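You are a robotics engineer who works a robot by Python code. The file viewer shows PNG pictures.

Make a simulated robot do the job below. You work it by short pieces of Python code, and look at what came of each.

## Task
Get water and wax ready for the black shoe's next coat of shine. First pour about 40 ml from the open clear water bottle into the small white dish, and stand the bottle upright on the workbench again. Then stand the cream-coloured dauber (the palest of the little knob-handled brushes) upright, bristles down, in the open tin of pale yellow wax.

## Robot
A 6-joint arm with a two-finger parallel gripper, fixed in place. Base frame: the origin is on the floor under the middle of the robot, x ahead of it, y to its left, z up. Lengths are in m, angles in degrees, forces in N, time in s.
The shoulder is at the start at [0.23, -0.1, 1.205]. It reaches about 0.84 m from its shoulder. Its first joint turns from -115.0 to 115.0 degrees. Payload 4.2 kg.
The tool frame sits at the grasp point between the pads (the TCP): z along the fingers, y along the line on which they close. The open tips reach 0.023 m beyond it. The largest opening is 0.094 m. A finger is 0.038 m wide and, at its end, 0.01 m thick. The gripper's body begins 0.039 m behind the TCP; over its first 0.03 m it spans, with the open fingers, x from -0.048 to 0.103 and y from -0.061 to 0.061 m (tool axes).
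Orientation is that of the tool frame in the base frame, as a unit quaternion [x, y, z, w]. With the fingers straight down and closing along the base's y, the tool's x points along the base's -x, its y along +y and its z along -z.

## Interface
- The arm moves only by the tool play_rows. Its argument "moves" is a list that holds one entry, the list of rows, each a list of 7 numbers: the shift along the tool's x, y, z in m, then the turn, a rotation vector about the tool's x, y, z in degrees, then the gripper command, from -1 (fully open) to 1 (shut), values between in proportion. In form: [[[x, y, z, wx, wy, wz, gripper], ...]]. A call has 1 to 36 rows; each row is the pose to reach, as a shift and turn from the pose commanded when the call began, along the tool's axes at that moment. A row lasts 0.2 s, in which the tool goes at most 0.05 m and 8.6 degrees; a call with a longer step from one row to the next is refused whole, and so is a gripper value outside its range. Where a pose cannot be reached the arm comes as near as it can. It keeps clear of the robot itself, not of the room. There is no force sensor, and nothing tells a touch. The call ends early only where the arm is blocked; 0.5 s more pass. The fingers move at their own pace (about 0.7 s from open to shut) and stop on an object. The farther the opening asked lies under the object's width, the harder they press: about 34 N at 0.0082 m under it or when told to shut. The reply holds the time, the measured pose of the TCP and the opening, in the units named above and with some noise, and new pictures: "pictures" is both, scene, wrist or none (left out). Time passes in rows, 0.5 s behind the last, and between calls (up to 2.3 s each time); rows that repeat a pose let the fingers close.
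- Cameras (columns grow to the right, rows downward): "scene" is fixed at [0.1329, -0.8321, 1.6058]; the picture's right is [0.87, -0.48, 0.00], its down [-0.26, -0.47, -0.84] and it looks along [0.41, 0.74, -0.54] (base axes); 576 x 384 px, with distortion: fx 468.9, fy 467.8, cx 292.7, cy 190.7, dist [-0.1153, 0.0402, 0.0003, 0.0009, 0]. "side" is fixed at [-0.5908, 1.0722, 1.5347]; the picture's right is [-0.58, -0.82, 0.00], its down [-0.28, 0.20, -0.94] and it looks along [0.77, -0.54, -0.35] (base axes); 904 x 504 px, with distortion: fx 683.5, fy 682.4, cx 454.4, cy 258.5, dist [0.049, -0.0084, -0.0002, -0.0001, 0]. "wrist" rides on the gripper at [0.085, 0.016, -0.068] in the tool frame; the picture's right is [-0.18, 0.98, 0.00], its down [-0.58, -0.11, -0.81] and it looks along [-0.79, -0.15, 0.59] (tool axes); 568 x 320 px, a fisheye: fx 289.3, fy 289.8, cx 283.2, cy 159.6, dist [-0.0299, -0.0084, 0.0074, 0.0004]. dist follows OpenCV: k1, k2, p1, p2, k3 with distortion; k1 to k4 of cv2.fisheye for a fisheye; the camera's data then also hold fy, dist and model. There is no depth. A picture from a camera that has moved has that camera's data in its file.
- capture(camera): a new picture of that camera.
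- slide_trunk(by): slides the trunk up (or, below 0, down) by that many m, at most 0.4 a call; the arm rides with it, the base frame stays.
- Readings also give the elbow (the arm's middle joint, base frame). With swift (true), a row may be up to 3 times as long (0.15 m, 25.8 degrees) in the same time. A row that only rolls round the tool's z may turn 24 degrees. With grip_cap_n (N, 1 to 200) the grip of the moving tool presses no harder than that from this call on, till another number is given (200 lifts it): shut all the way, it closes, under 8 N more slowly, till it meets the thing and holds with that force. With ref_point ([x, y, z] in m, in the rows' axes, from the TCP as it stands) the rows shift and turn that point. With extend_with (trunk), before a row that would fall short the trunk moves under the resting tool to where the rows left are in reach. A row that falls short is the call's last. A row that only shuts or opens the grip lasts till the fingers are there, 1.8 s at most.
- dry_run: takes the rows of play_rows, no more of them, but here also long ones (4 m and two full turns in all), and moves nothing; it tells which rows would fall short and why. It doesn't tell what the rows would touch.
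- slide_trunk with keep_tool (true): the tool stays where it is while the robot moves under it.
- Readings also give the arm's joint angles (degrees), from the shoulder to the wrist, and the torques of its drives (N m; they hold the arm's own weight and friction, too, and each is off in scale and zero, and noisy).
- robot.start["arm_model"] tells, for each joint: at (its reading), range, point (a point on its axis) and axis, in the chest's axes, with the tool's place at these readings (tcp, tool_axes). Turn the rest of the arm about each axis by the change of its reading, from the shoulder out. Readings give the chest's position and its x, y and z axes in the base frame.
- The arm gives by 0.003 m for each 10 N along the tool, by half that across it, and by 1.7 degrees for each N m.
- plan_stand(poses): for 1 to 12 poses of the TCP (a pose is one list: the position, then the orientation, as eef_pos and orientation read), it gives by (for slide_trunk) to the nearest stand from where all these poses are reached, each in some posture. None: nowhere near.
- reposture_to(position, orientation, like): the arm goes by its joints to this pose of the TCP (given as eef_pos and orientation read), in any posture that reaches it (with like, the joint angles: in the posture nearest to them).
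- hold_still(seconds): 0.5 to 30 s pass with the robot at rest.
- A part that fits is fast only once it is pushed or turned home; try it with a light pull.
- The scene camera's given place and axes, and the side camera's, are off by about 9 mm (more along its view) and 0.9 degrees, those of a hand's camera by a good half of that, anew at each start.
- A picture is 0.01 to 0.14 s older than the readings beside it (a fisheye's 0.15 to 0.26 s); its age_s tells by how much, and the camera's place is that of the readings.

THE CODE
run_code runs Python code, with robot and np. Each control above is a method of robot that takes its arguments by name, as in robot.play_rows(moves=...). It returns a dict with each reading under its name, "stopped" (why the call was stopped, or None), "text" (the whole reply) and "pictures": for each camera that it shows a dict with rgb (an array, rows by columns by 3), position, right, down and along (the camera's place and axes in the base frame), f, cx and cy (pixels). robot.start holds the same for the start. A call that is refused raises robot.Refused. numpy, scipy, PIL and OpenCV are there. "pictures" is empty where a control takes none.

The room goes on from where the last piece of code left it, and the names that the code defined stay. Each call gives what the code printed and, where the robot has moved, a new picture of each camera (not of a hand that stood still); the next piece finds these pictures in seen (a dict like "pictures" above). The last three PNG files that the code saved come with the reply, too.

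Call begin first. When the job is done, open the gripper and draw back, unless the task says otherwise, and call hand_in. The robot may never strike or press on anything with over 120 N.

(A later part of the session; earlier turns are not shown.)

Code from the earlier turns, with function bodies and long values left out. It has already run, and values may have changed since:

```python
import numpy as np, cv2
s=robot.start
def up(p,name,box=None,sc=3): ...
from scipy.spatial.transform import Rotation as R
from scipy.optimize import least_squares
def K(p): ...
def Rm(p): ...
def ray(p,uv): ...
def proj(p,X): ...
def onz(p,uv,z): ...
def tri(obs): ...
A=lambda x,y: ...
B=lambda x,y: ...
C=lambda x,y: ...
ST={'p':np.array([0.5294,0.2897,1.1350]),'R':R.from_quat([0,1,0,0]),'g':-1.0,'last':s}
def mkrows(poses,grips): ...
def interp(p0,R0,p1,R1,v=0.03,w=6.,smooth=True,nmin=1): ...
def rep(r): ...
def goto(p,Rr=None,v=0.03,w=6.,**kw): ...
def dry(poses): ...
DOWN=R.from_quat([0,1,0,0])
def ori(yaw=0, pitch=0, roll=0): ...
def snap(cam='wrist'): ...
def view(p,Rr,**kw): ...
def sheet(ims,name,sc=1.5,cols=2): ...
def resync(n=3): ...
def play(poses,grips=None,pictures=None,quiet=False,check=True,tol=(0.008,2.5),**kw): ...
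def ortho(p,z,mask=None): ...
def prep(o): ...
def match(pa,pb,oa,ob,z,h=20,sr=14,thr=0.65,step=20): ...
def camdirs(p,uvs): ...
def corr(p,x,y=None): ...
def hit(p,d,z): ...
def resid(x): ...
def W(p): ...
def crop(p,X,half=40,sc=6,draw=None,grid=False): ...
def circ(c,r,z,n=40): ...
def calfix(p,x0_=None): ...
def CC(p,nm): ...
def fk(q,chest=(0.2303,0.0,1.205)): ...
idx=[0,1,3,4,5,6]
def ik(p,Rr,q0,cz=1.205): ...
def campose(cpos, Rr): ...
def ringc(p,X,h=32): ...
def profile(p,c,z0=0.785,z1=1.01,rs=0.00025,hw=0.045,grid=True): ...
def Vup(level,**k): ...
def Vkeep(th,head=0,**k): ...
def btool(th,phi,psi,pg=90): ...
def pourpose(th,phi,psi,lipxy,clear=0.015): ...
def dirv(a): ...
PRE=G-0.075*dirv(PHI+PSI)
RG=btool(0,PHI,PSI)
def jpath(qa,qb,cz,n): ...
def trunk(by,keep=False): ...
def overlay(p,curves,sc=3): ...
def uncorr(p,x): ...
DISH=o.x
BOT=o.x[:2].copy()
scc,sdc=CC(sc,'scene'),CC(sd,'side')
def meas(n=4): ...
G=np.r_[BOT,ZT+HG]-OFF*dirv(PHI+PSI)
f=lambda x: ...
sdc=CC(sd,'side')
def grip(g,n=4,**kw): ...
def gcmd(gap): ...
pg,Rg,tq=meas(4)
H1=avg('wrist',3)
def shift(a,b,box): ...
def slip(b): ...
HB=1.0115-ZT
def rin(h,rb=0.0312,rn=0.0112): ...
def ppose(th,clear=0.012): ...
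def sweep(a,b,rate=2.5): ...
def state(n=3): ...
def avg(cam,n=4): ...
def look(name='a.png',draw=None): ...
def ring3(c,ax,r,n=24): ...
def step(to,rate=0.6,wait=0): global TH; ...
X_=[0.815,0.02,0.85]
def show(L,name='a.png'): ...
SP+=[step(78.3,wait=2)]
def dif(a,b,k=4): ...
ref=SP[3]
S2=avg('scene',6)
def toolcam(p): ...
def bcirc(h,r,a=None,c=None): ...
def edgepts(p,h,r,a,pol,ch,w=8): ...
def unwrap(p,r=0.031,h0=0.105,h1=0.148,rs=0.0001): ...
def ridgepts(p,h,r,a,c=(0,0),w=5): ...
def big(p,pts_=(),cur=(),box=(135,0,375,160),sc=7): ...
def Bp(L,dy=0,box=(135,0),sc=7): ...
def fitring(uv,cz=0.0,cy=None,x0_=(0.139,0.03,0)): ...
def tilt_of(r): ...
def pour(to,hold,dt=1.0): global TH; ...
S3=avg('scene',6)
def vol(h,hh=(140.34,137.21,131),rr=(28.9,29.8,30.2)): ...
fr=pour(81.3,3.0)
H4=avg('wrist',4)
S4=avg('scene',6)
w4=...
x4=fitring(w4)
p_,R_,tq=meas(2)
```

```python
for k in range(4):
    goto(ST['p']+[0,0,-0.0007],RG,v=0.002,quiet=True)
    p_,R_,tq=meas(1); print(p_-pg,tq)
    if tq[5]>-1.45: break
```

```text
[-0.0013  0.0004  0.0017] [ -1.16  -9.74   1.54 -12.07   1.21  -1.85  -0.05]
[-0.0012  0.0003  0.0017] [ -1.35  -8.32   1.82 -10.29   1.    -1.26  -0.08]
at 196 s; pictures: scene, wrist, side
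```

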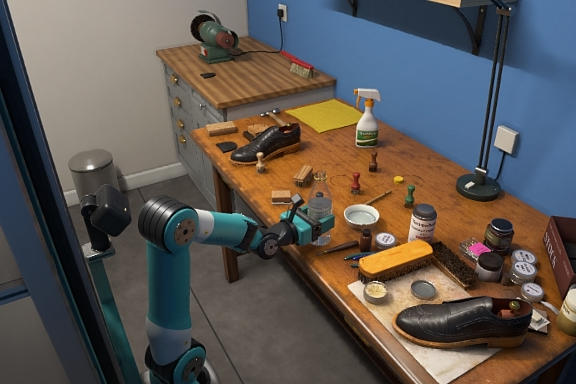

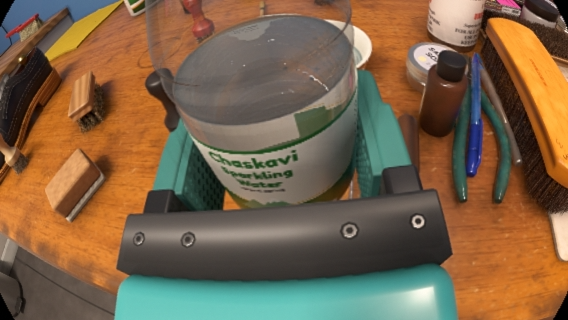

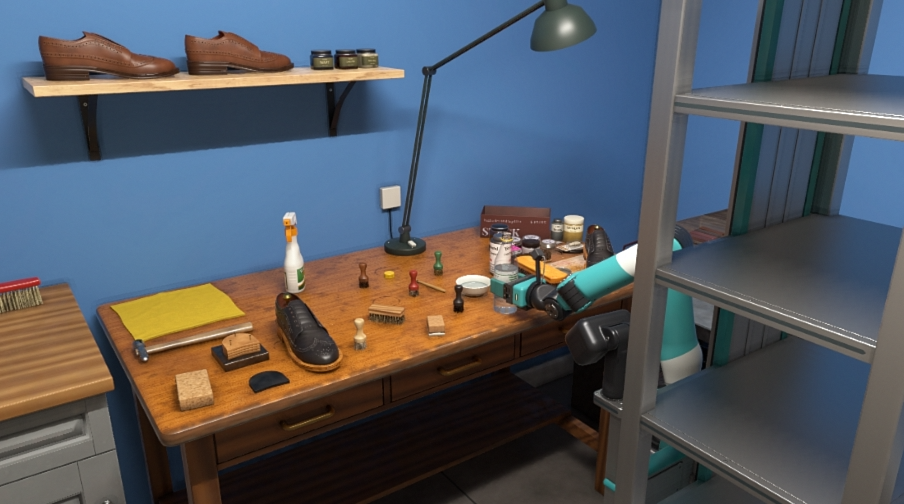

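```python
play([(ST['p'],ST['R'])]*6,[gcmd(g) for g in (0.062,0.066,0.072,0.082,0.094,0.094)],check=False)
grip(-1,3)
goto(PRE+[0,0,0.004],RG,v=0.012)
trunk(0.20)
vA=W(snap())
sheet([overlay(vA,[circ(BOT,0.0125,1.0115,30),circ(DISH,DISH[3],DISH[2],60)])],'a.png',1,1)
```

```text
t 198.2 pos [0.6838, 0.0189, 0.8766] err mm [-1.4 -0.2 -0.9] deg [-0.4  -0.03  0.36] gap 0.0943 q [-24.3, 2.8, 0.0, 132.7, 22.3, -43.2, -164.7] elbow [0.2799, -0.0754, 1.0672]
t 198.9 pos [0.6838, 0.0189, 0.8766] err mm [-1.4 -0.2 -0.9] deg [-0.32 -0.02  0.28] gap 0.0943 q [-24.3, 2.8, 0.0, 132.7, 22.3, -43.2, -164.7] elbow [0.2799, -0.0754, 1.0672]
t 201.0 pos [0.6119, 0.0101, 0.8771] err mm [-2.5  0.9 -1.7] deg [-0.4  -0.03  0.36] gap 0.0943 q [-33.2, -7.1, 0.0, 144.8, 34.6, -42.1, -155.6] elbow [0.2226, -0.1031, 1.0732]
t 204.1 pos [0.6133, 0.0089, 1.077] err mm [-1.1 -0.3 -1.8] deg [-0.32 -0.02  0.44] gap 0.0943 q [-33.0, -7.3, 0.0, 144.7, 34.2, -41.9, -155.9] elbow [0.2221, -0.1025, 1.268]
None [0.23, 0.0005, 0.9203] [-0.515, 0.475]
at 204 s; pictures: scene, wrist, side, a.png
```

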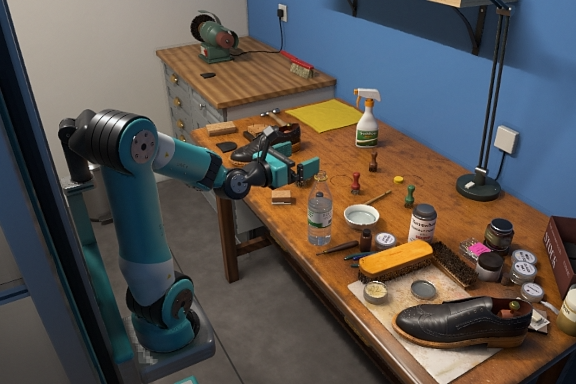

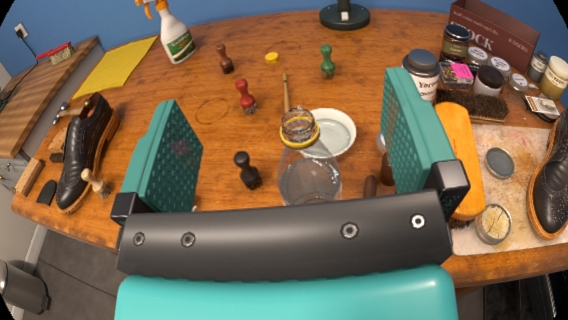

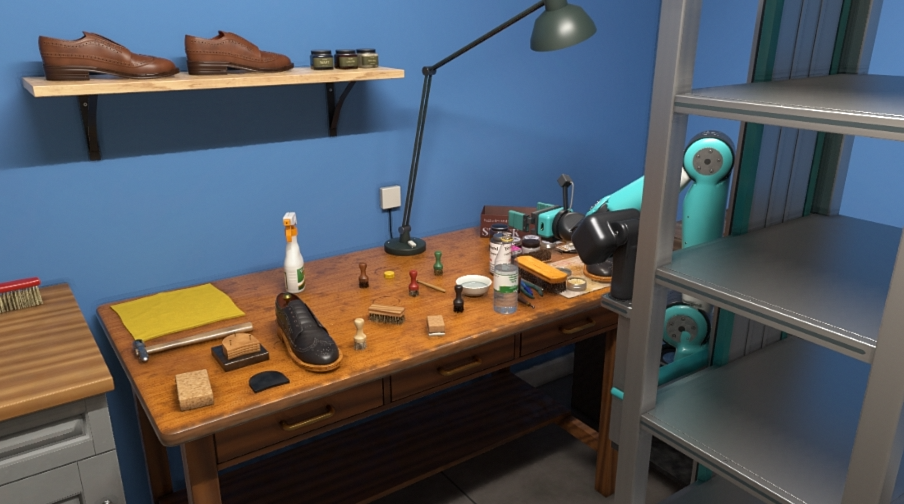

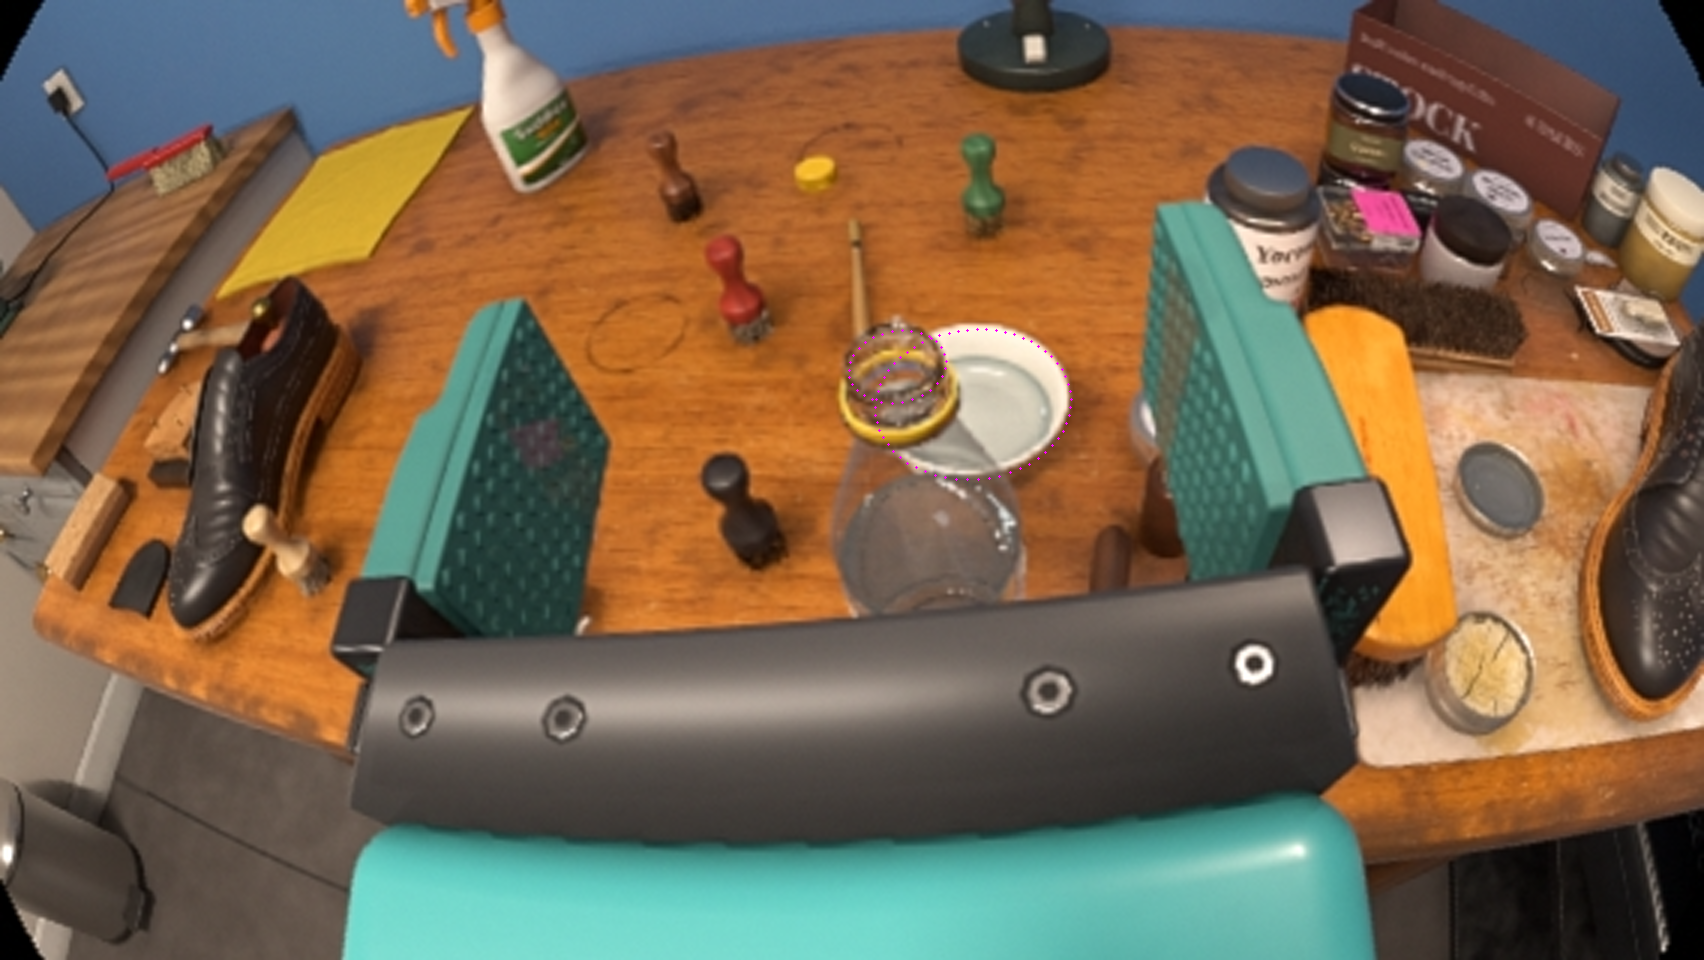

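```python
trunk(0.285)
resync(2)
qn=np.array(ST['last']['joint angles']); 
pA,RA=np.array([0.66,0.06,1.16]),ori(0,0)
qA,_=ik(pA,RA,[-20,30,0,100,0,40,20]); print(qA)
JP2=jpath(qn,qA,1.205,36); print(np.array([p for p,r in JP2])[::5])
play(JP2); goto(pA,RA)
DV=[]
def dview(p,Rr,**kw):
    goto(p,Rr,**kw); ST['last']=robot.hold_still(seconds=0.5); v=avg('wrist',3); DV.append(v); return v
goto([0.83,0.08,1.08],ori(-80,0))
dview([0.83,0.08,0.96],ori(-80,0))
sheet([overlay(DV[-1],[circ(DISH,DISH[3],DISH[2],60)])],'a.png',1,1)
```

```text
t 208.2 pos [0.6132, 0.0085, 1.3611] err mm [-1.2 -0.7 -2.7] deg [-0.32 -0.02  0.28] gap 0.0943 q [-33.0, -7.3, 0.0, 144.6, 34.2, -41.8, -156.0] elbow [0.2236, -0.1051, 1.5568]
None [0.23, 0.0002, 1.2048] [-0.8, 0.19]
[-20.4296  27.1325   0.     100.9821   0.0056  51.89    20.4237]
[[0.6138 0.0096 1.3633]
 [0.6289 0.0129 1.3451]
 [0.6532 0.0214 1.306 ]
 [0.671  0.0347 1.2564]
 [0.6754 0.0487 1.2109]
 [0.67   0.0578 1.1798]
 [0.663  0.0602 1.1643]
 [0.66   0.06   1.16  ]]
DRY: would fall short: row 32, 33, 34, 35, 36 (row 32: joint 4 at its end (1 is at the shoulder); short by 0.003 m and 205.0 degrees; another posture of the arm reaches the last pose; with extend_with the robot looks for a place from which the rows are in reach)
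Traceback (most recent call last):
  File "code43", line 8, in <module>
    play(JP2); goto(pA,RA)
    ~~~~^^^^^
  File "code6", line 14, in play
    if 'every row is in reach' not in t: print('DRY:',t); raise RuntimeError('dry run failed')
                                                          ^^^^^^^^^^^^^^^^^^^^^^^^^^^^^^^^^^^^
RuntimeError: dry run failed
at 209 s; pictures: scene, wrist, side
```

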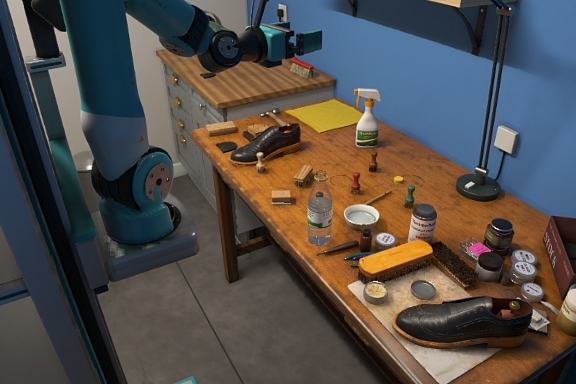

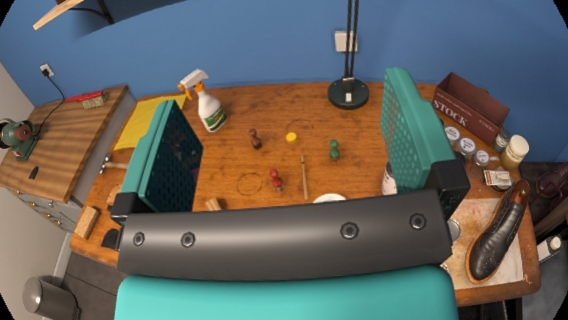

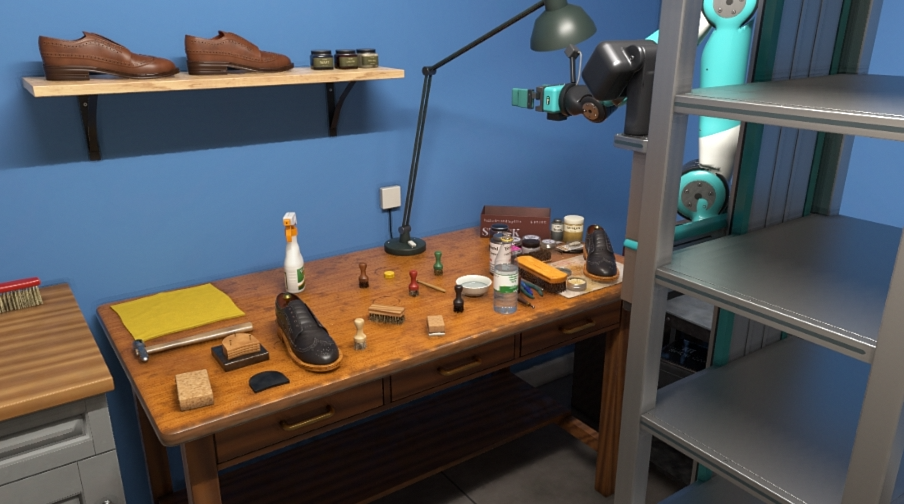

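```python
qm=(qn+qA)/2
play(jpath(qn,qm,1.205,22)); play(jpath(qm,qA,1.205,22)); goto(pA,RA)
DV=[]
def dview(p,Rr,**kw):
    goto(p,Rr,**kw); ST['last']=robot.hold_still(seconds=0.5); v=avg('wrist',3); DV.append(v); return v
goto([0.82,0.08,1.08],ori(-80,0))
dview([0.82,0.08,0.96],ori(-80,0))
sheet([overlay(DV[-1],[circ(DISH,DISH[3],DISH[2],60)])],'a.png',1,1)
```

```text
t 214.1 pos [0.675, 0.0416, 1.2373] err mm [0.7 1.  0.4] deg [0.01 0.27 0.08] gap 0.0943 q [-26.6, 9.8, 0.0, 122.4, 16.8, 5.6, -68.1] elbow [0.3138, -0.0577, 1.542]
t 218.8 pos [0.6602, 0.0607, 1.1613] err mm [0.2 0.7 1.3] deg [-0. -0.  0.] gap 0.0943 q [-20.5, 27.1, 0.0, 100.8, 0.0, 52.0, 20.4] elbow [0.4082, -0.0351, 1.4992]
t 219.1 pos [0.6603, 0.0607, 1.1614] err mm [0.3 0.7 1.4] deg [ 0.   -0.    0.11] gap 0.0943 q [-20.5, 27.1, 0.0, 100.8, 0.0, 52.0, 20.3] elbow [0.4082, -0.0351, 1.4992]
t 223.6 pos [0.8205, 0.0811, 1.0808] err mm [0.5 1.1 0.8] deg [-0.03  0.32 -0.02] gap 0.0943 q [-17.0, 59.5, 0.0, 54.3, -0.2, 66.5, 97.2] elbow [0.5384, -0.0045, 1.3496]
t 225.4 pos [0.8198, 0.0812, 0.9612] err mm [-0.2  1.2  1.2] deg [-0.03  0.32 -0.02] gap 0.0943 q [-17.0, 70.9, 0.0, 54.1, -0.1, 55.4, 97.1] elbow [0.5569, -0.0013, 1.2849]
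at 226 s; pictures: scene, wrist, side, a.png
```

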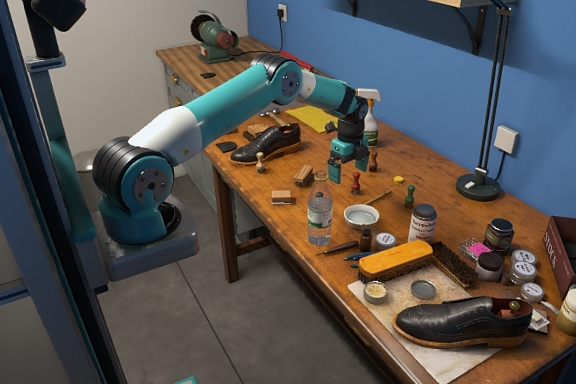

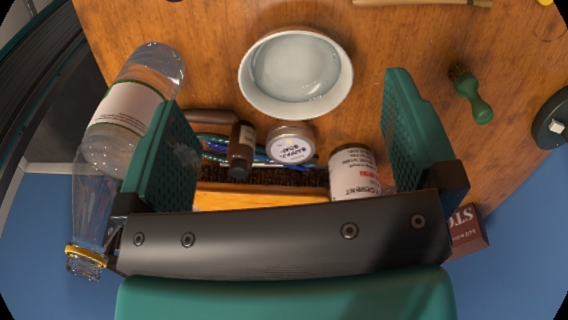

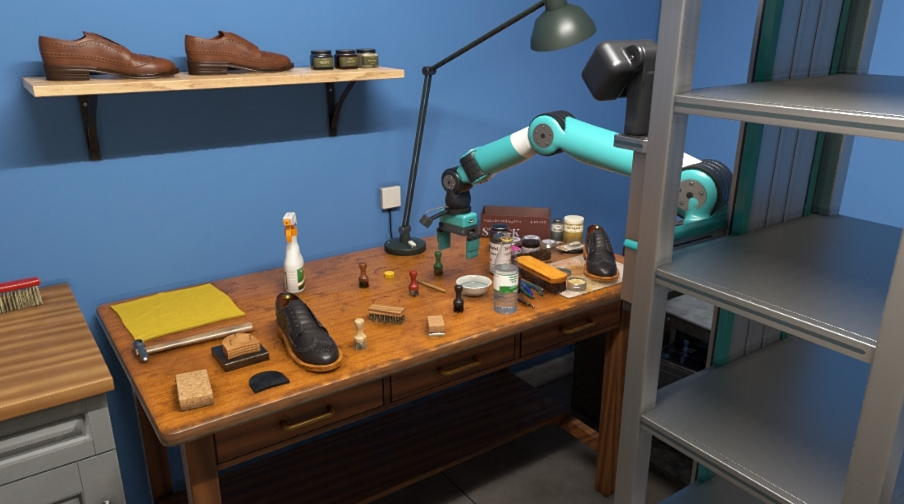

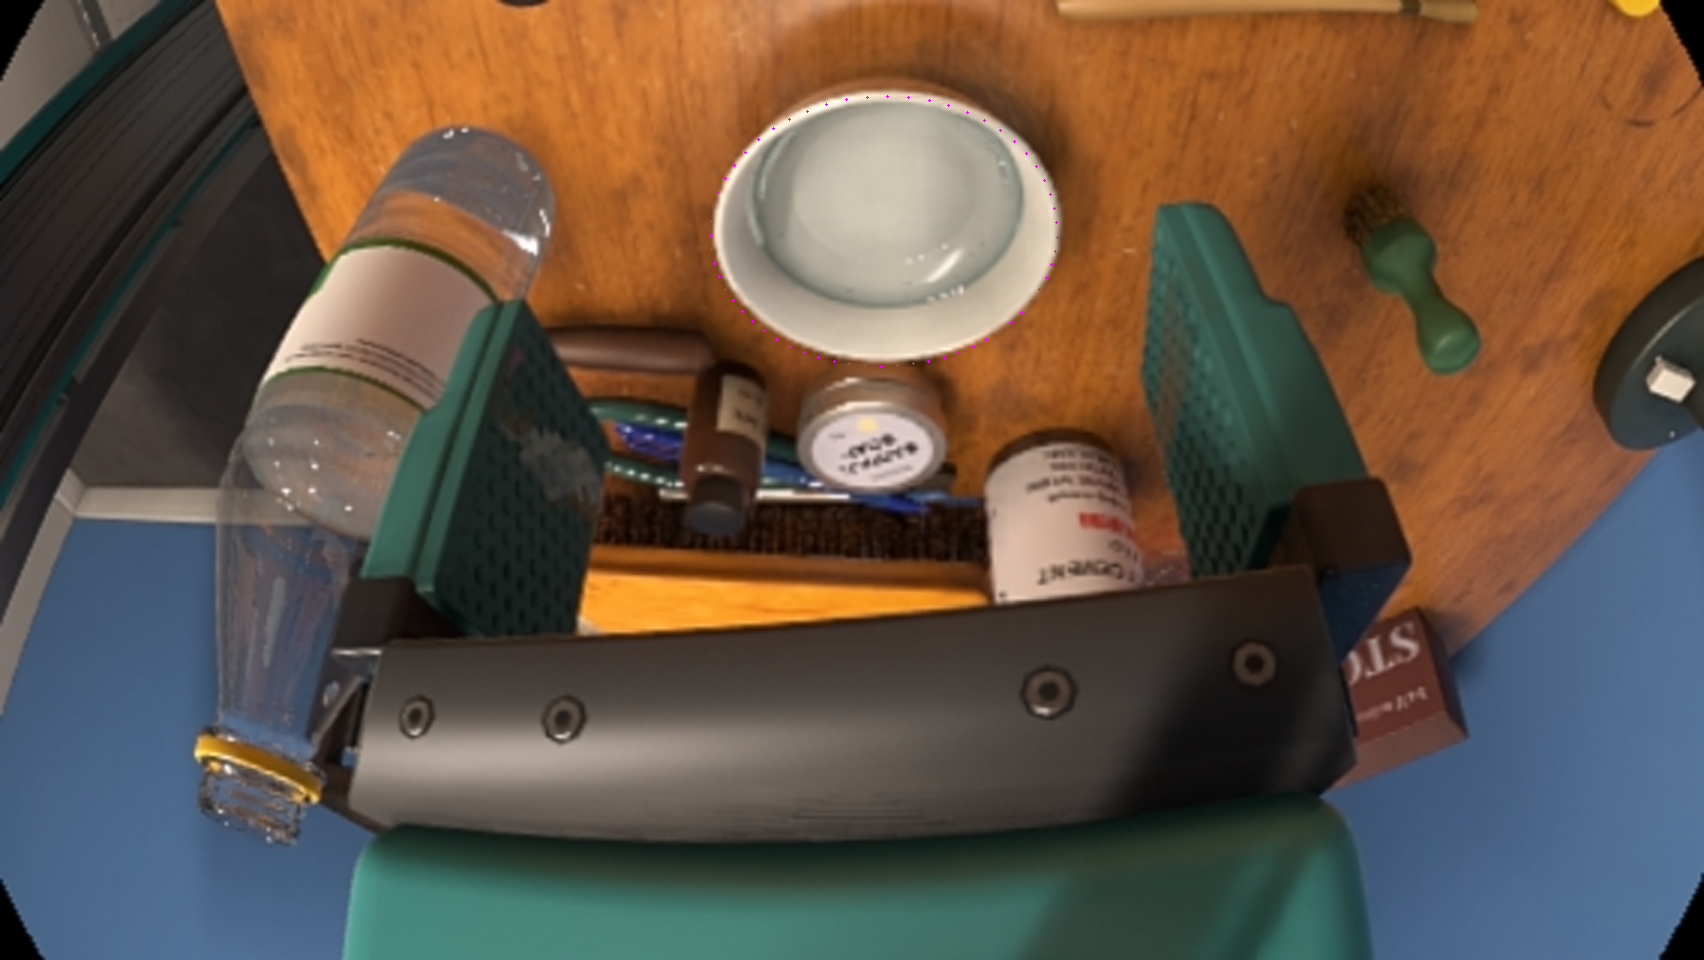

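```python
dview([0.828,0.025,0.91],ori(-80,0))
goto([0.82,0.10,0.96],ori(-80,10))
dview([0.81,0.135,0.925],ori(-75,12))
sheet([crop(DV[1],DISH[:3]-[0,0,0.008],88,5),crop(DV[2],DISH[:3]-[0,0,0.008],88,5)],'a.png',1,2)
```

```text
t 227.0 pos [0.8281, 0.0263, 0.9122] err mm [0.1 1.3 2.2] deg [0.06 0.25 0.14] gap 0.0943 q [-11.8, 75.9, 0.0, 53.0, -0.2, 51.4, 91.9] elbow [0.5709, -0.025, 1.253]
t 229.0 pos [0.8205, 0.1011, 0.9633] err mm [0.5 1.1 3.3] deg [-0.1   0.05 -0.07] gap 0.0943 q [-24.0, 74.7, 0.0, 46.1, 19.9, 60.3, 86.8] elbow [0.5468, 0.042, 1.2625]
t 229.9 pos [0.8093, 0.1359, 0.9255] err mm [-0.7  0.9  0.5] deg [-0.05  0.17 -0.07] gap 0.0943 q [-28.2, 81.0, 0.0, 40.0, 23.8, 60.0, 82.7] elbow [0.5388, 0.0649, 1.2236]
at 230 s; pictures: scene, wrist, side, a.png
```

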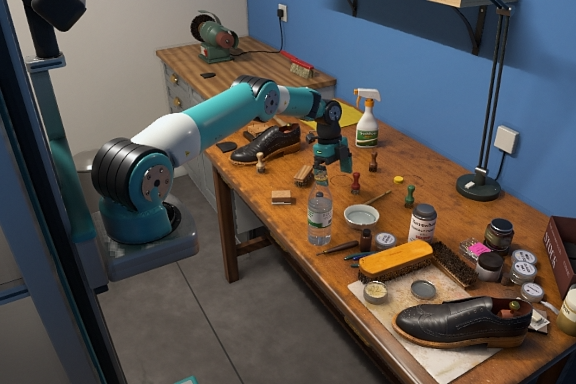

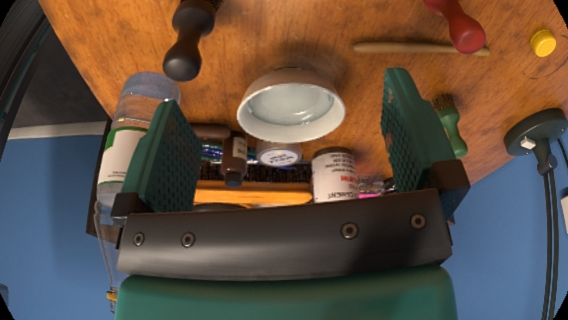

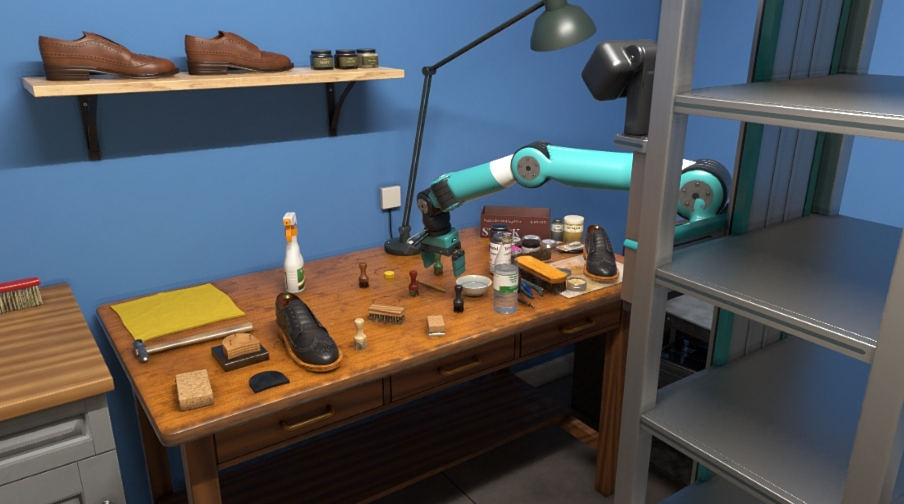

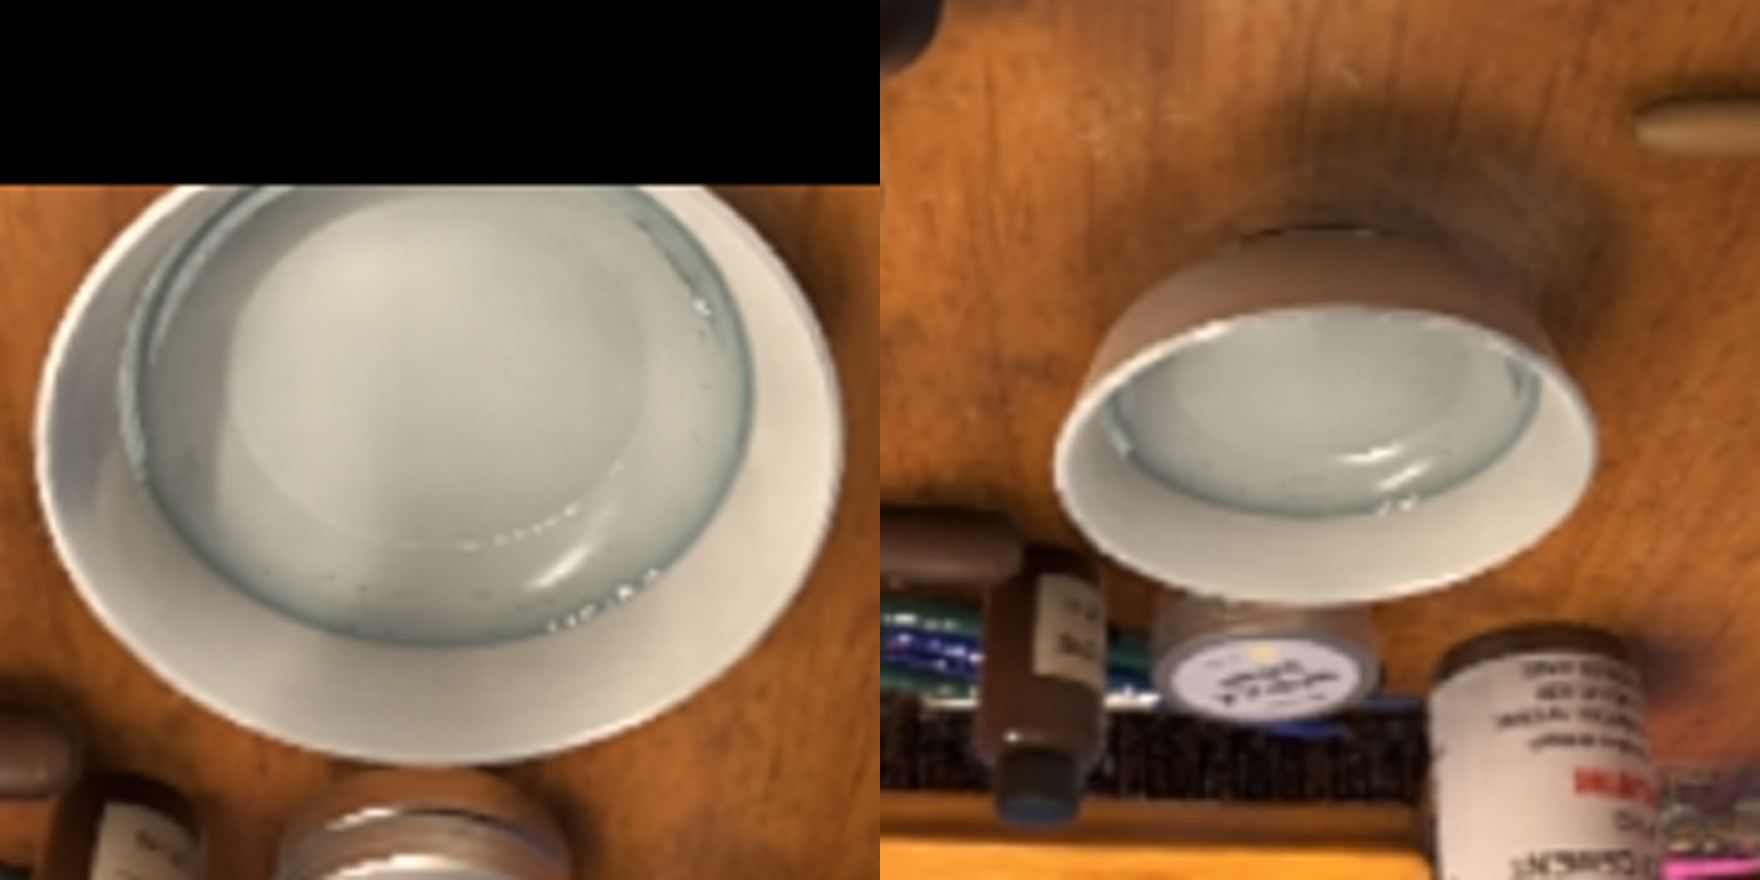

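```python
def cpx(p,X,half,sc,L,dx=0,dy=0):
    u,v=proj(p,X); u0,v0=int(round(u))-half,int(round(v))-half
    return np.array([((x-dx+.5)/sc-.5+u0,(y-dy+.5)/sc-.5+v0) for x,y in L])
def fitc(p,uv,z=None,c=None,x0_=None):
    d=camdirs(p,uv)
    def f(x):
        zz=x[2] if z is None else z; cc=x[:2] if c is None else c
        return (np.linalg.norm(hit(p,d,zz)-cc,axis=1)-x[3])*1e3
    o=least_squares(f,[DISH[0],DISH[1],0.818,0.04],x_scale=0.001); x=o.x.copy()
    if z is not None: x[2]=z
    if c is not None: x[:2]=c
    return x,np.abs(o.fun).mean().round(2)
Xc=DISH[:3]-[0,0,0.008]
rim1=cpx(DV[1],Xc,88,5,[(178,187),(70,310),(35,440),(70,575),(170,685),(300,748),(430,764),(600,732),(760,635),(843,450),(805,300),(705,187)])
wat1=cpx(DV[1],Xc,88,5,[(235,188),(150,290),(120,390),(143,490),(220,580),(330,635),(440,648),(560,630),(680,555),(755,400),(725,280),(635,188)])
flo1=cpx(DV[1],Xc,88,5,[(390,200),(270,270),(228,380),(260,470),(350,532),(450,547),(570,512),(640,400),(620,280),(540,210)])
rim2=cpx(DV[2],Xc,88,5,[(1340,303),(1200,326),(1090,395),(1054,470),(1100,545),(1200,590),(1320,602),(1460,578),(1565,515),(1597,440),(1560,372),(1460,318)],880)
wat2=cpx(DV[2],Xc,88,5,[(1108,420),(1135,462),(1210,502),(1310,518),(1420,505),(1500,462),(1540,395)],880)
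for p,rm,wt in ((DV[1],rim1,wat1),(DV[2],rim2,wat2)):
    x,e=fitc(p,rm,z=DISH[2]); print('rim',x,e); print('water',*fitc(p,wt,c=x[:2]))
# floor with refraction
p=DV[1]; c=fitc(p,rim1,z=DISH[2])[0][:2]; zw=fitc(p,wat1,c=c)[0][2]
D=camdirs(p,flo1)@Rm(p).T; D/=np.linalg.norm(D,axis=1)[:,None]; Pw=p['position']+D*((zw-p['position'][2])/D[:,2])[:,None]
D2=D.copy(); D2[:,:2]/=1.333; D2[:,2]=-np.sqrt(1-(D2[:,:2]**2).sum(1))
o=least_squares(lambda x:(np.linalg.norm((Pw+D2*((x[0]-zw)/D2[:,2])[:,None])[:,:2]-c,axis=1)-x[1])*1e3,[0.805,0.028],x_scale=.001); print('floor',o.x,np.abs(o.fun).mean())
for S,L,dx in ((S2,[(185,492),(240,440),(300,415),(400,408),(490,425),(570,470),(615,530)],0),(S3,[(165,480),(205,425),(280,385),(380,373),(480,385),(570,430),(625,485),(635,520)],0),(S4,[(945,445),(970,390),(1050,348),(1160,335),(1290,350),(1400,402),(1455,465),(1455,505)],792)):
    print('scene',*fitc(S,cpx(S,DISH[:3],22,18,L,dx),c=DISH[:2]))
```

```text
rim [0.8283 0.0192 0.8354 0.0501] 0.28
water [0.8283 0.0192 0.8193 0.0417] 0.23
rim [0.8292 0.0195 0.8354 0.05  ] 0.21
water [0.8292 0.0195 0.8199 0.0412] 0.52
floor [0.8066 0.0288] 0.35799799520427644
scene [0.8288 0.0196 0.8101 0.0345] 0.39
scene [0.8288 0.0196 0.8152 0.0371] 0.45
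scene [0.8288 0.0196 0.8203 0.0412] 0.72
at 230 s; pictures: none, as the robot has not moved
```

```python
def vline(l,s_,r):
    ax=l['ax']; lo=np.array([0,0,-1.])+ax*ax[2]; lo/=np.linalg.norm(lo); q=l['base']+(HB-s_)*ax+r*lo
    return np.array([[q[0],q[1],z] for z in np.linspace(0.807,q[2],8)])
ims=[]
X2=[0.82,0.02,0.84]
for l in SP[-2:]:
    for k in ('a0','sc'):
        ims.append(crop(dif(l[k],ref['sc'],6),X2,18,12,draw=[vline(l,0,0.0125),vline(l,0.0135,0.016)]))
for l in SP[-2:]: ims.append(crop(dif(l['sd'],ref['sd'],6),X2,18,12,draw=[vline(l,0,0.0125),vline(l,0.0135,0.016)]))
for f_ in (fr[0],fr[3]): ims.append(crop(dif(f_,ref['sc'],4),X2,18,12,draw=[vline(SP[-1],0,0.0125),vline(SP[-1],0.0135,0.016)]))
sheet(ims,'a.png',1,4)
```

```text
at 230 s; pictures: a.png
```

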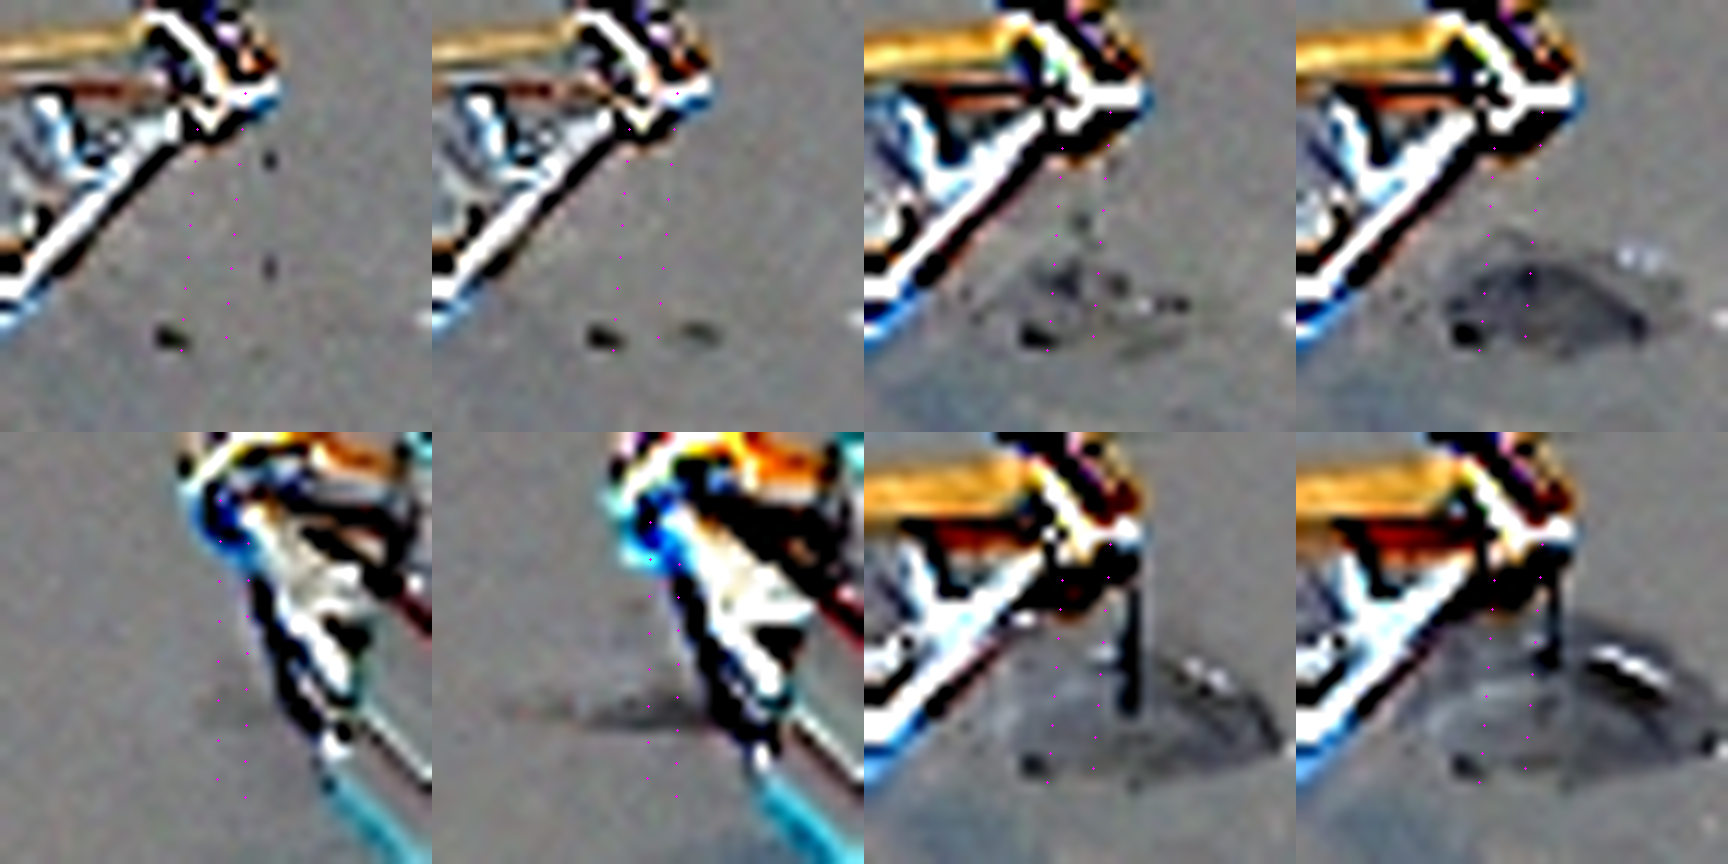

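```python
p=DV[2]; c2=fitc(p,rim2,z=DISH[2])[0][:2]
sil=cpx(p,Xc,88,5,[(1062,438),(1085,388),(1110,340),(1150,288),(1200,255),(1240,238),(1585,405),(1560,360),(1530,315),(1490,275),(1440,247),(1385,232),(1310,228)],880)
d=camdirs(p,sil); zs=np.arange(0.800,0.8361,0.003)
T=np.array([np.linalg.norm(hit(p,d,z)-c2,axis=1) for z in zs])*1e3
for z,row in zip(zs,T): print('%.3f'%z,row[:6].min().round(1),row[6:].min().round(1))
prof=lambda z:np.interp(z,[0.8066,0.810,0.8152,0.8195,0.827,0.8354],[0.0288,0.0335,0.0383,0.0412,0.0447,0.0473])
zz=np.arange(0.8067,0.8354,0.0002)
def Vd(level): return (np.pi*prof(zz)**2*(zz<level)).sum()*0.0002*1e6
def Vdk(th,head=0):
    r=prof(zz); t=np.radians(th); u=-0.048+((0.8354-zz)*np.cos(t)+head)/np.sin(t); c=np.clip(u/r,-1,1)
    return (r*r*(np.pi-np.arccos(c)+c*np.sqrt(1-c*c))).sum()*0.0002*1e6
print([(z,round(Vd(z),1)) for z in (0.8165,0.817,0.818,0.819,0.8195,0.8354)])
print([(t,round(Vdk(t),1)) for t in range(15,29)])
sheet([profile(sdc if 0 else avg('side',6),DISH[:2],0.79,0.86,0.0002,0.06),profile(DV[2],c2,0.77,0.87,0.0002,0.06)],'a.png',1.4,2)
```

```text
0.800 30.7 29.2
0.803 33.6 32.5
0.806 36.6 35.8
0.809 39.3 39.0
0.812 41.5 41.5
0.815 42.5 43.1
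0.818 43.8 44.3
0.821 45.3 45.8
0.824 45.9 46.3
0.827 46.8 47.2
0.830 48.1 48.5
0.833 49.1 49.0
0.836 49.7 49.7
[(0.8165, np.float64(38.1)), (0.817, np.float64(40.0)), (0.818, np.float64(45.0)), (0.819, np.float64(50.2)), (0.8195, np.float64(53.4)), (0.8354, np.float64(152.2))]
[(15, np.float64(73.7)), (16, np.float64(69.3)), (17, np.float64(65.0)), (18, np.float64(60.8)), (19, np.float64(56.7)), (20, np.float64(52.8)), (21, np.float64(49.0)), (22, np.float64(45.5)), (23, np.float64(42.1)), (24, np.float64(39.0)), (25, np.float64(36.1)), (26, np.float64(33.4)), (27, np.float64(30.9)), (28, np.float64(28.6))]
dist 1.776920687629049 camz 1.5439672478297244
dist 0.22515145351684002 camz 0.9785027589032979
at 230 s; pictures: a.png
```

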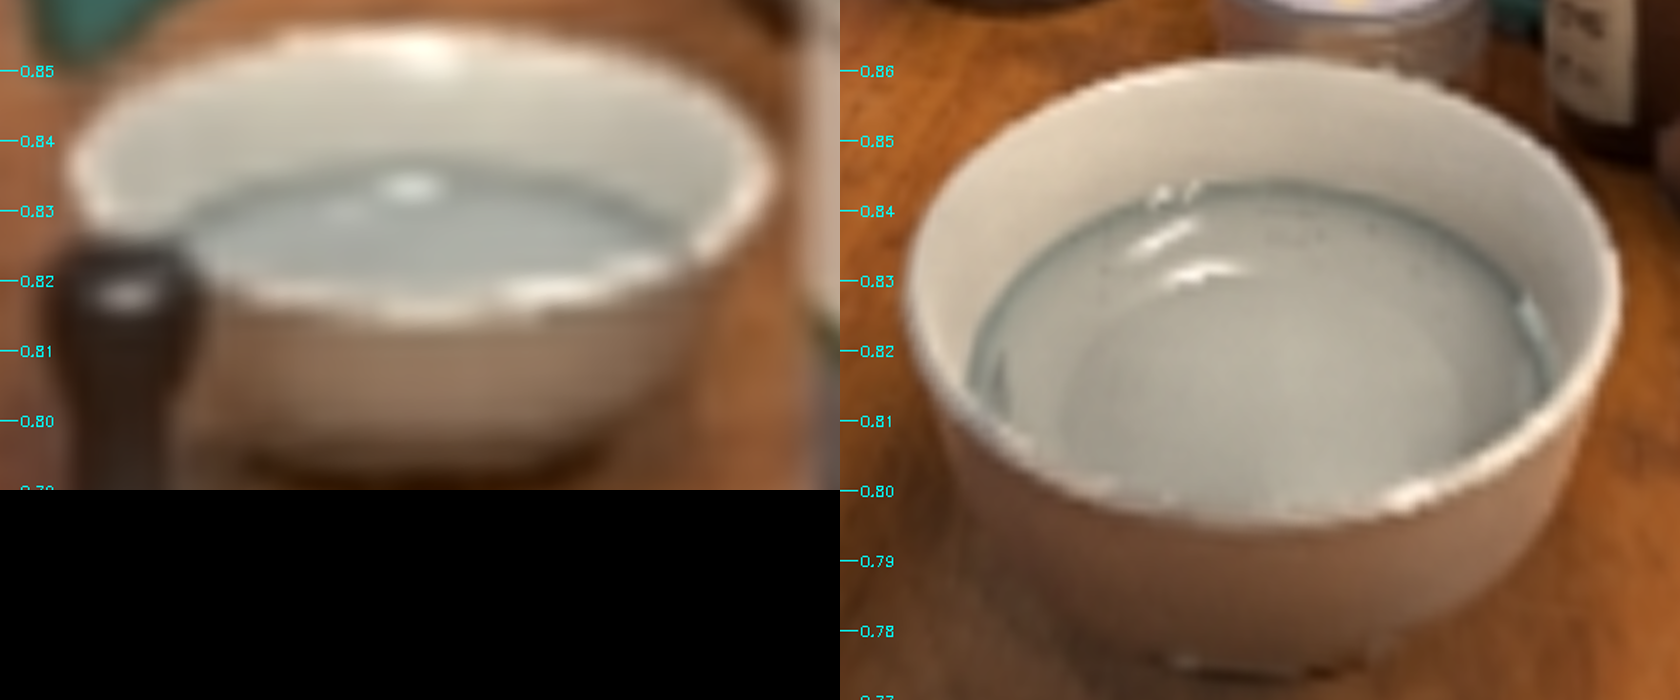

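```python
DC=np.array([0.8287,0.0194,0.8354])
def pinch(al,lean=19,depth=0.011,roll=0,rr=0.0467):
    Rr=R.from_euler('z',al-90,degrees=True)*R.from_euler('x',-lean,degrees=True)*DOWN*R.from_euler('z',roll,degrees=True)
    return DC+rr*dirv(al)+Rr.apply([0,0,depth-0.023]),Rr
print(pinch(90)[0],pinch(90)[1].as_matrix())
for cz in (1.205,1.12,1.05,0.95):
    for al in (90,95,100,105,110):
        q,e=ik(*pinch(al),[-20,70,0,50,-20,55,20],cz); print(cz,al,np.round(q[idx]),round(e,4))
```

```text
[0.8287 0.07   0.8467] [[-1.      0.      0.    ]
 [ 0.      0.9455 -0.3256]
 [-0.     -0.3256 -0.9455]]
1.205 90 [-25.  97.  21.  36.  62.  -8.] 0.0442
1.205 95 [-25.  97.  22.  37.  61. -13.] 0.0263
1.205 100 [-26.  97.  22.  39.  60. -18.] 0.0078
1.205 105 [-25.  91.  35.  32.  53. -16.] 0.0
1.205 110 [-25.  88.  43.  28.  47. -16.] 0.0
1.12 90 [-26.  87.  27.  44.  66. -16.] 0.0208
1.12 95 [-26.  87.  28.  46.  65. -21.] 0.0038
1.12 100 [-25.  81.  42.  36.  58. -15.] 0.0
1.12 105 [-25.  77.  49.  32.  53. -16.] 0.0
1.12 110 [-25.  75.  55.  29.  48. -17.] 0.0
1.05 90 [-26.  79.  32.  50.  68. -21.] 0.0239
1.05 95 [-26.  79.  33.  51.  67. -27.] 0.0062
1.05 100 [-26.  73.  45.  41.  61. -20.] 0.0
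1.05 105 [-26.  69.  52.  36.  57. -20.] 0.0
1.05 110 [-25.  67.  58.  32.  53. -21.] 0.0
0.95 90 [-26.  67.  38.  55.  70. -28.] 0.0586
0.95 95 [-27.  67.  38.  57.  70. -33.] 0.0402
0.95 100 [-27.  67.  38.  58.  69. -39.] 0.0208
0.95 105 [-28.  67.  38.  59.  68. -44.] 0.0008
0.95 110 [-27.  60.  53.  44.  62. -33.] 0.0
at 230 s; pictures: none, as the robot has not moved
```

```python
def boxpts(x0,x1,y0,y1,z0,z1,n=8):
    P=[]
    for t in np.linspace(0,1,n):
        for a in (0,1):
            for b in (0,1):
                P+=[(x0+(x1-x0)*t,(y0,y1)[a],(z0,z1)[b]),((x0,x1)[a],y0+(y1-y0)*t,(z0,z1)[b]),((x0,x1)[a],(y0,y1)[b],z0+(z1-z0)*t)]
    return np.array(P)
rail=boxpts(-0.02,0.02,-0.055,0.055,-0.06,-0.039); hous=boxpts(-0.048,0.03,-0.052,0.052,-0.09,-0.06); camb=boxpts(0.078,0.108,0.0,0.034,-0.095,-0.062)
p_s,R_s=np.array(s['eef_pos']),R.from_quat(s['orientation'])
a,b=avg('scene',4),avg('side',4); p_n,R_n,_=meas(1)
D0=[p_s+R_s.apply(x) for x in (rail,hous,camb)]; D1=[p_n+R_n.apply(x) for x in (rail,hous,camb)]
sheet([crop(sdc,p_s+[0,0,0.06],45,9,draw=D0),crop(scc,p_s+[0,0,0.06],45,9,draw=D0),crop(b,p_n+[0,0.03,0.06],45,9,draw=D1),crop(a,p_n+[0,0,0.06],45,9,draw=D1)],'a.png',1,2)
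```

```text
at 231 s; pictures: scene, wrist, side, a.png
```

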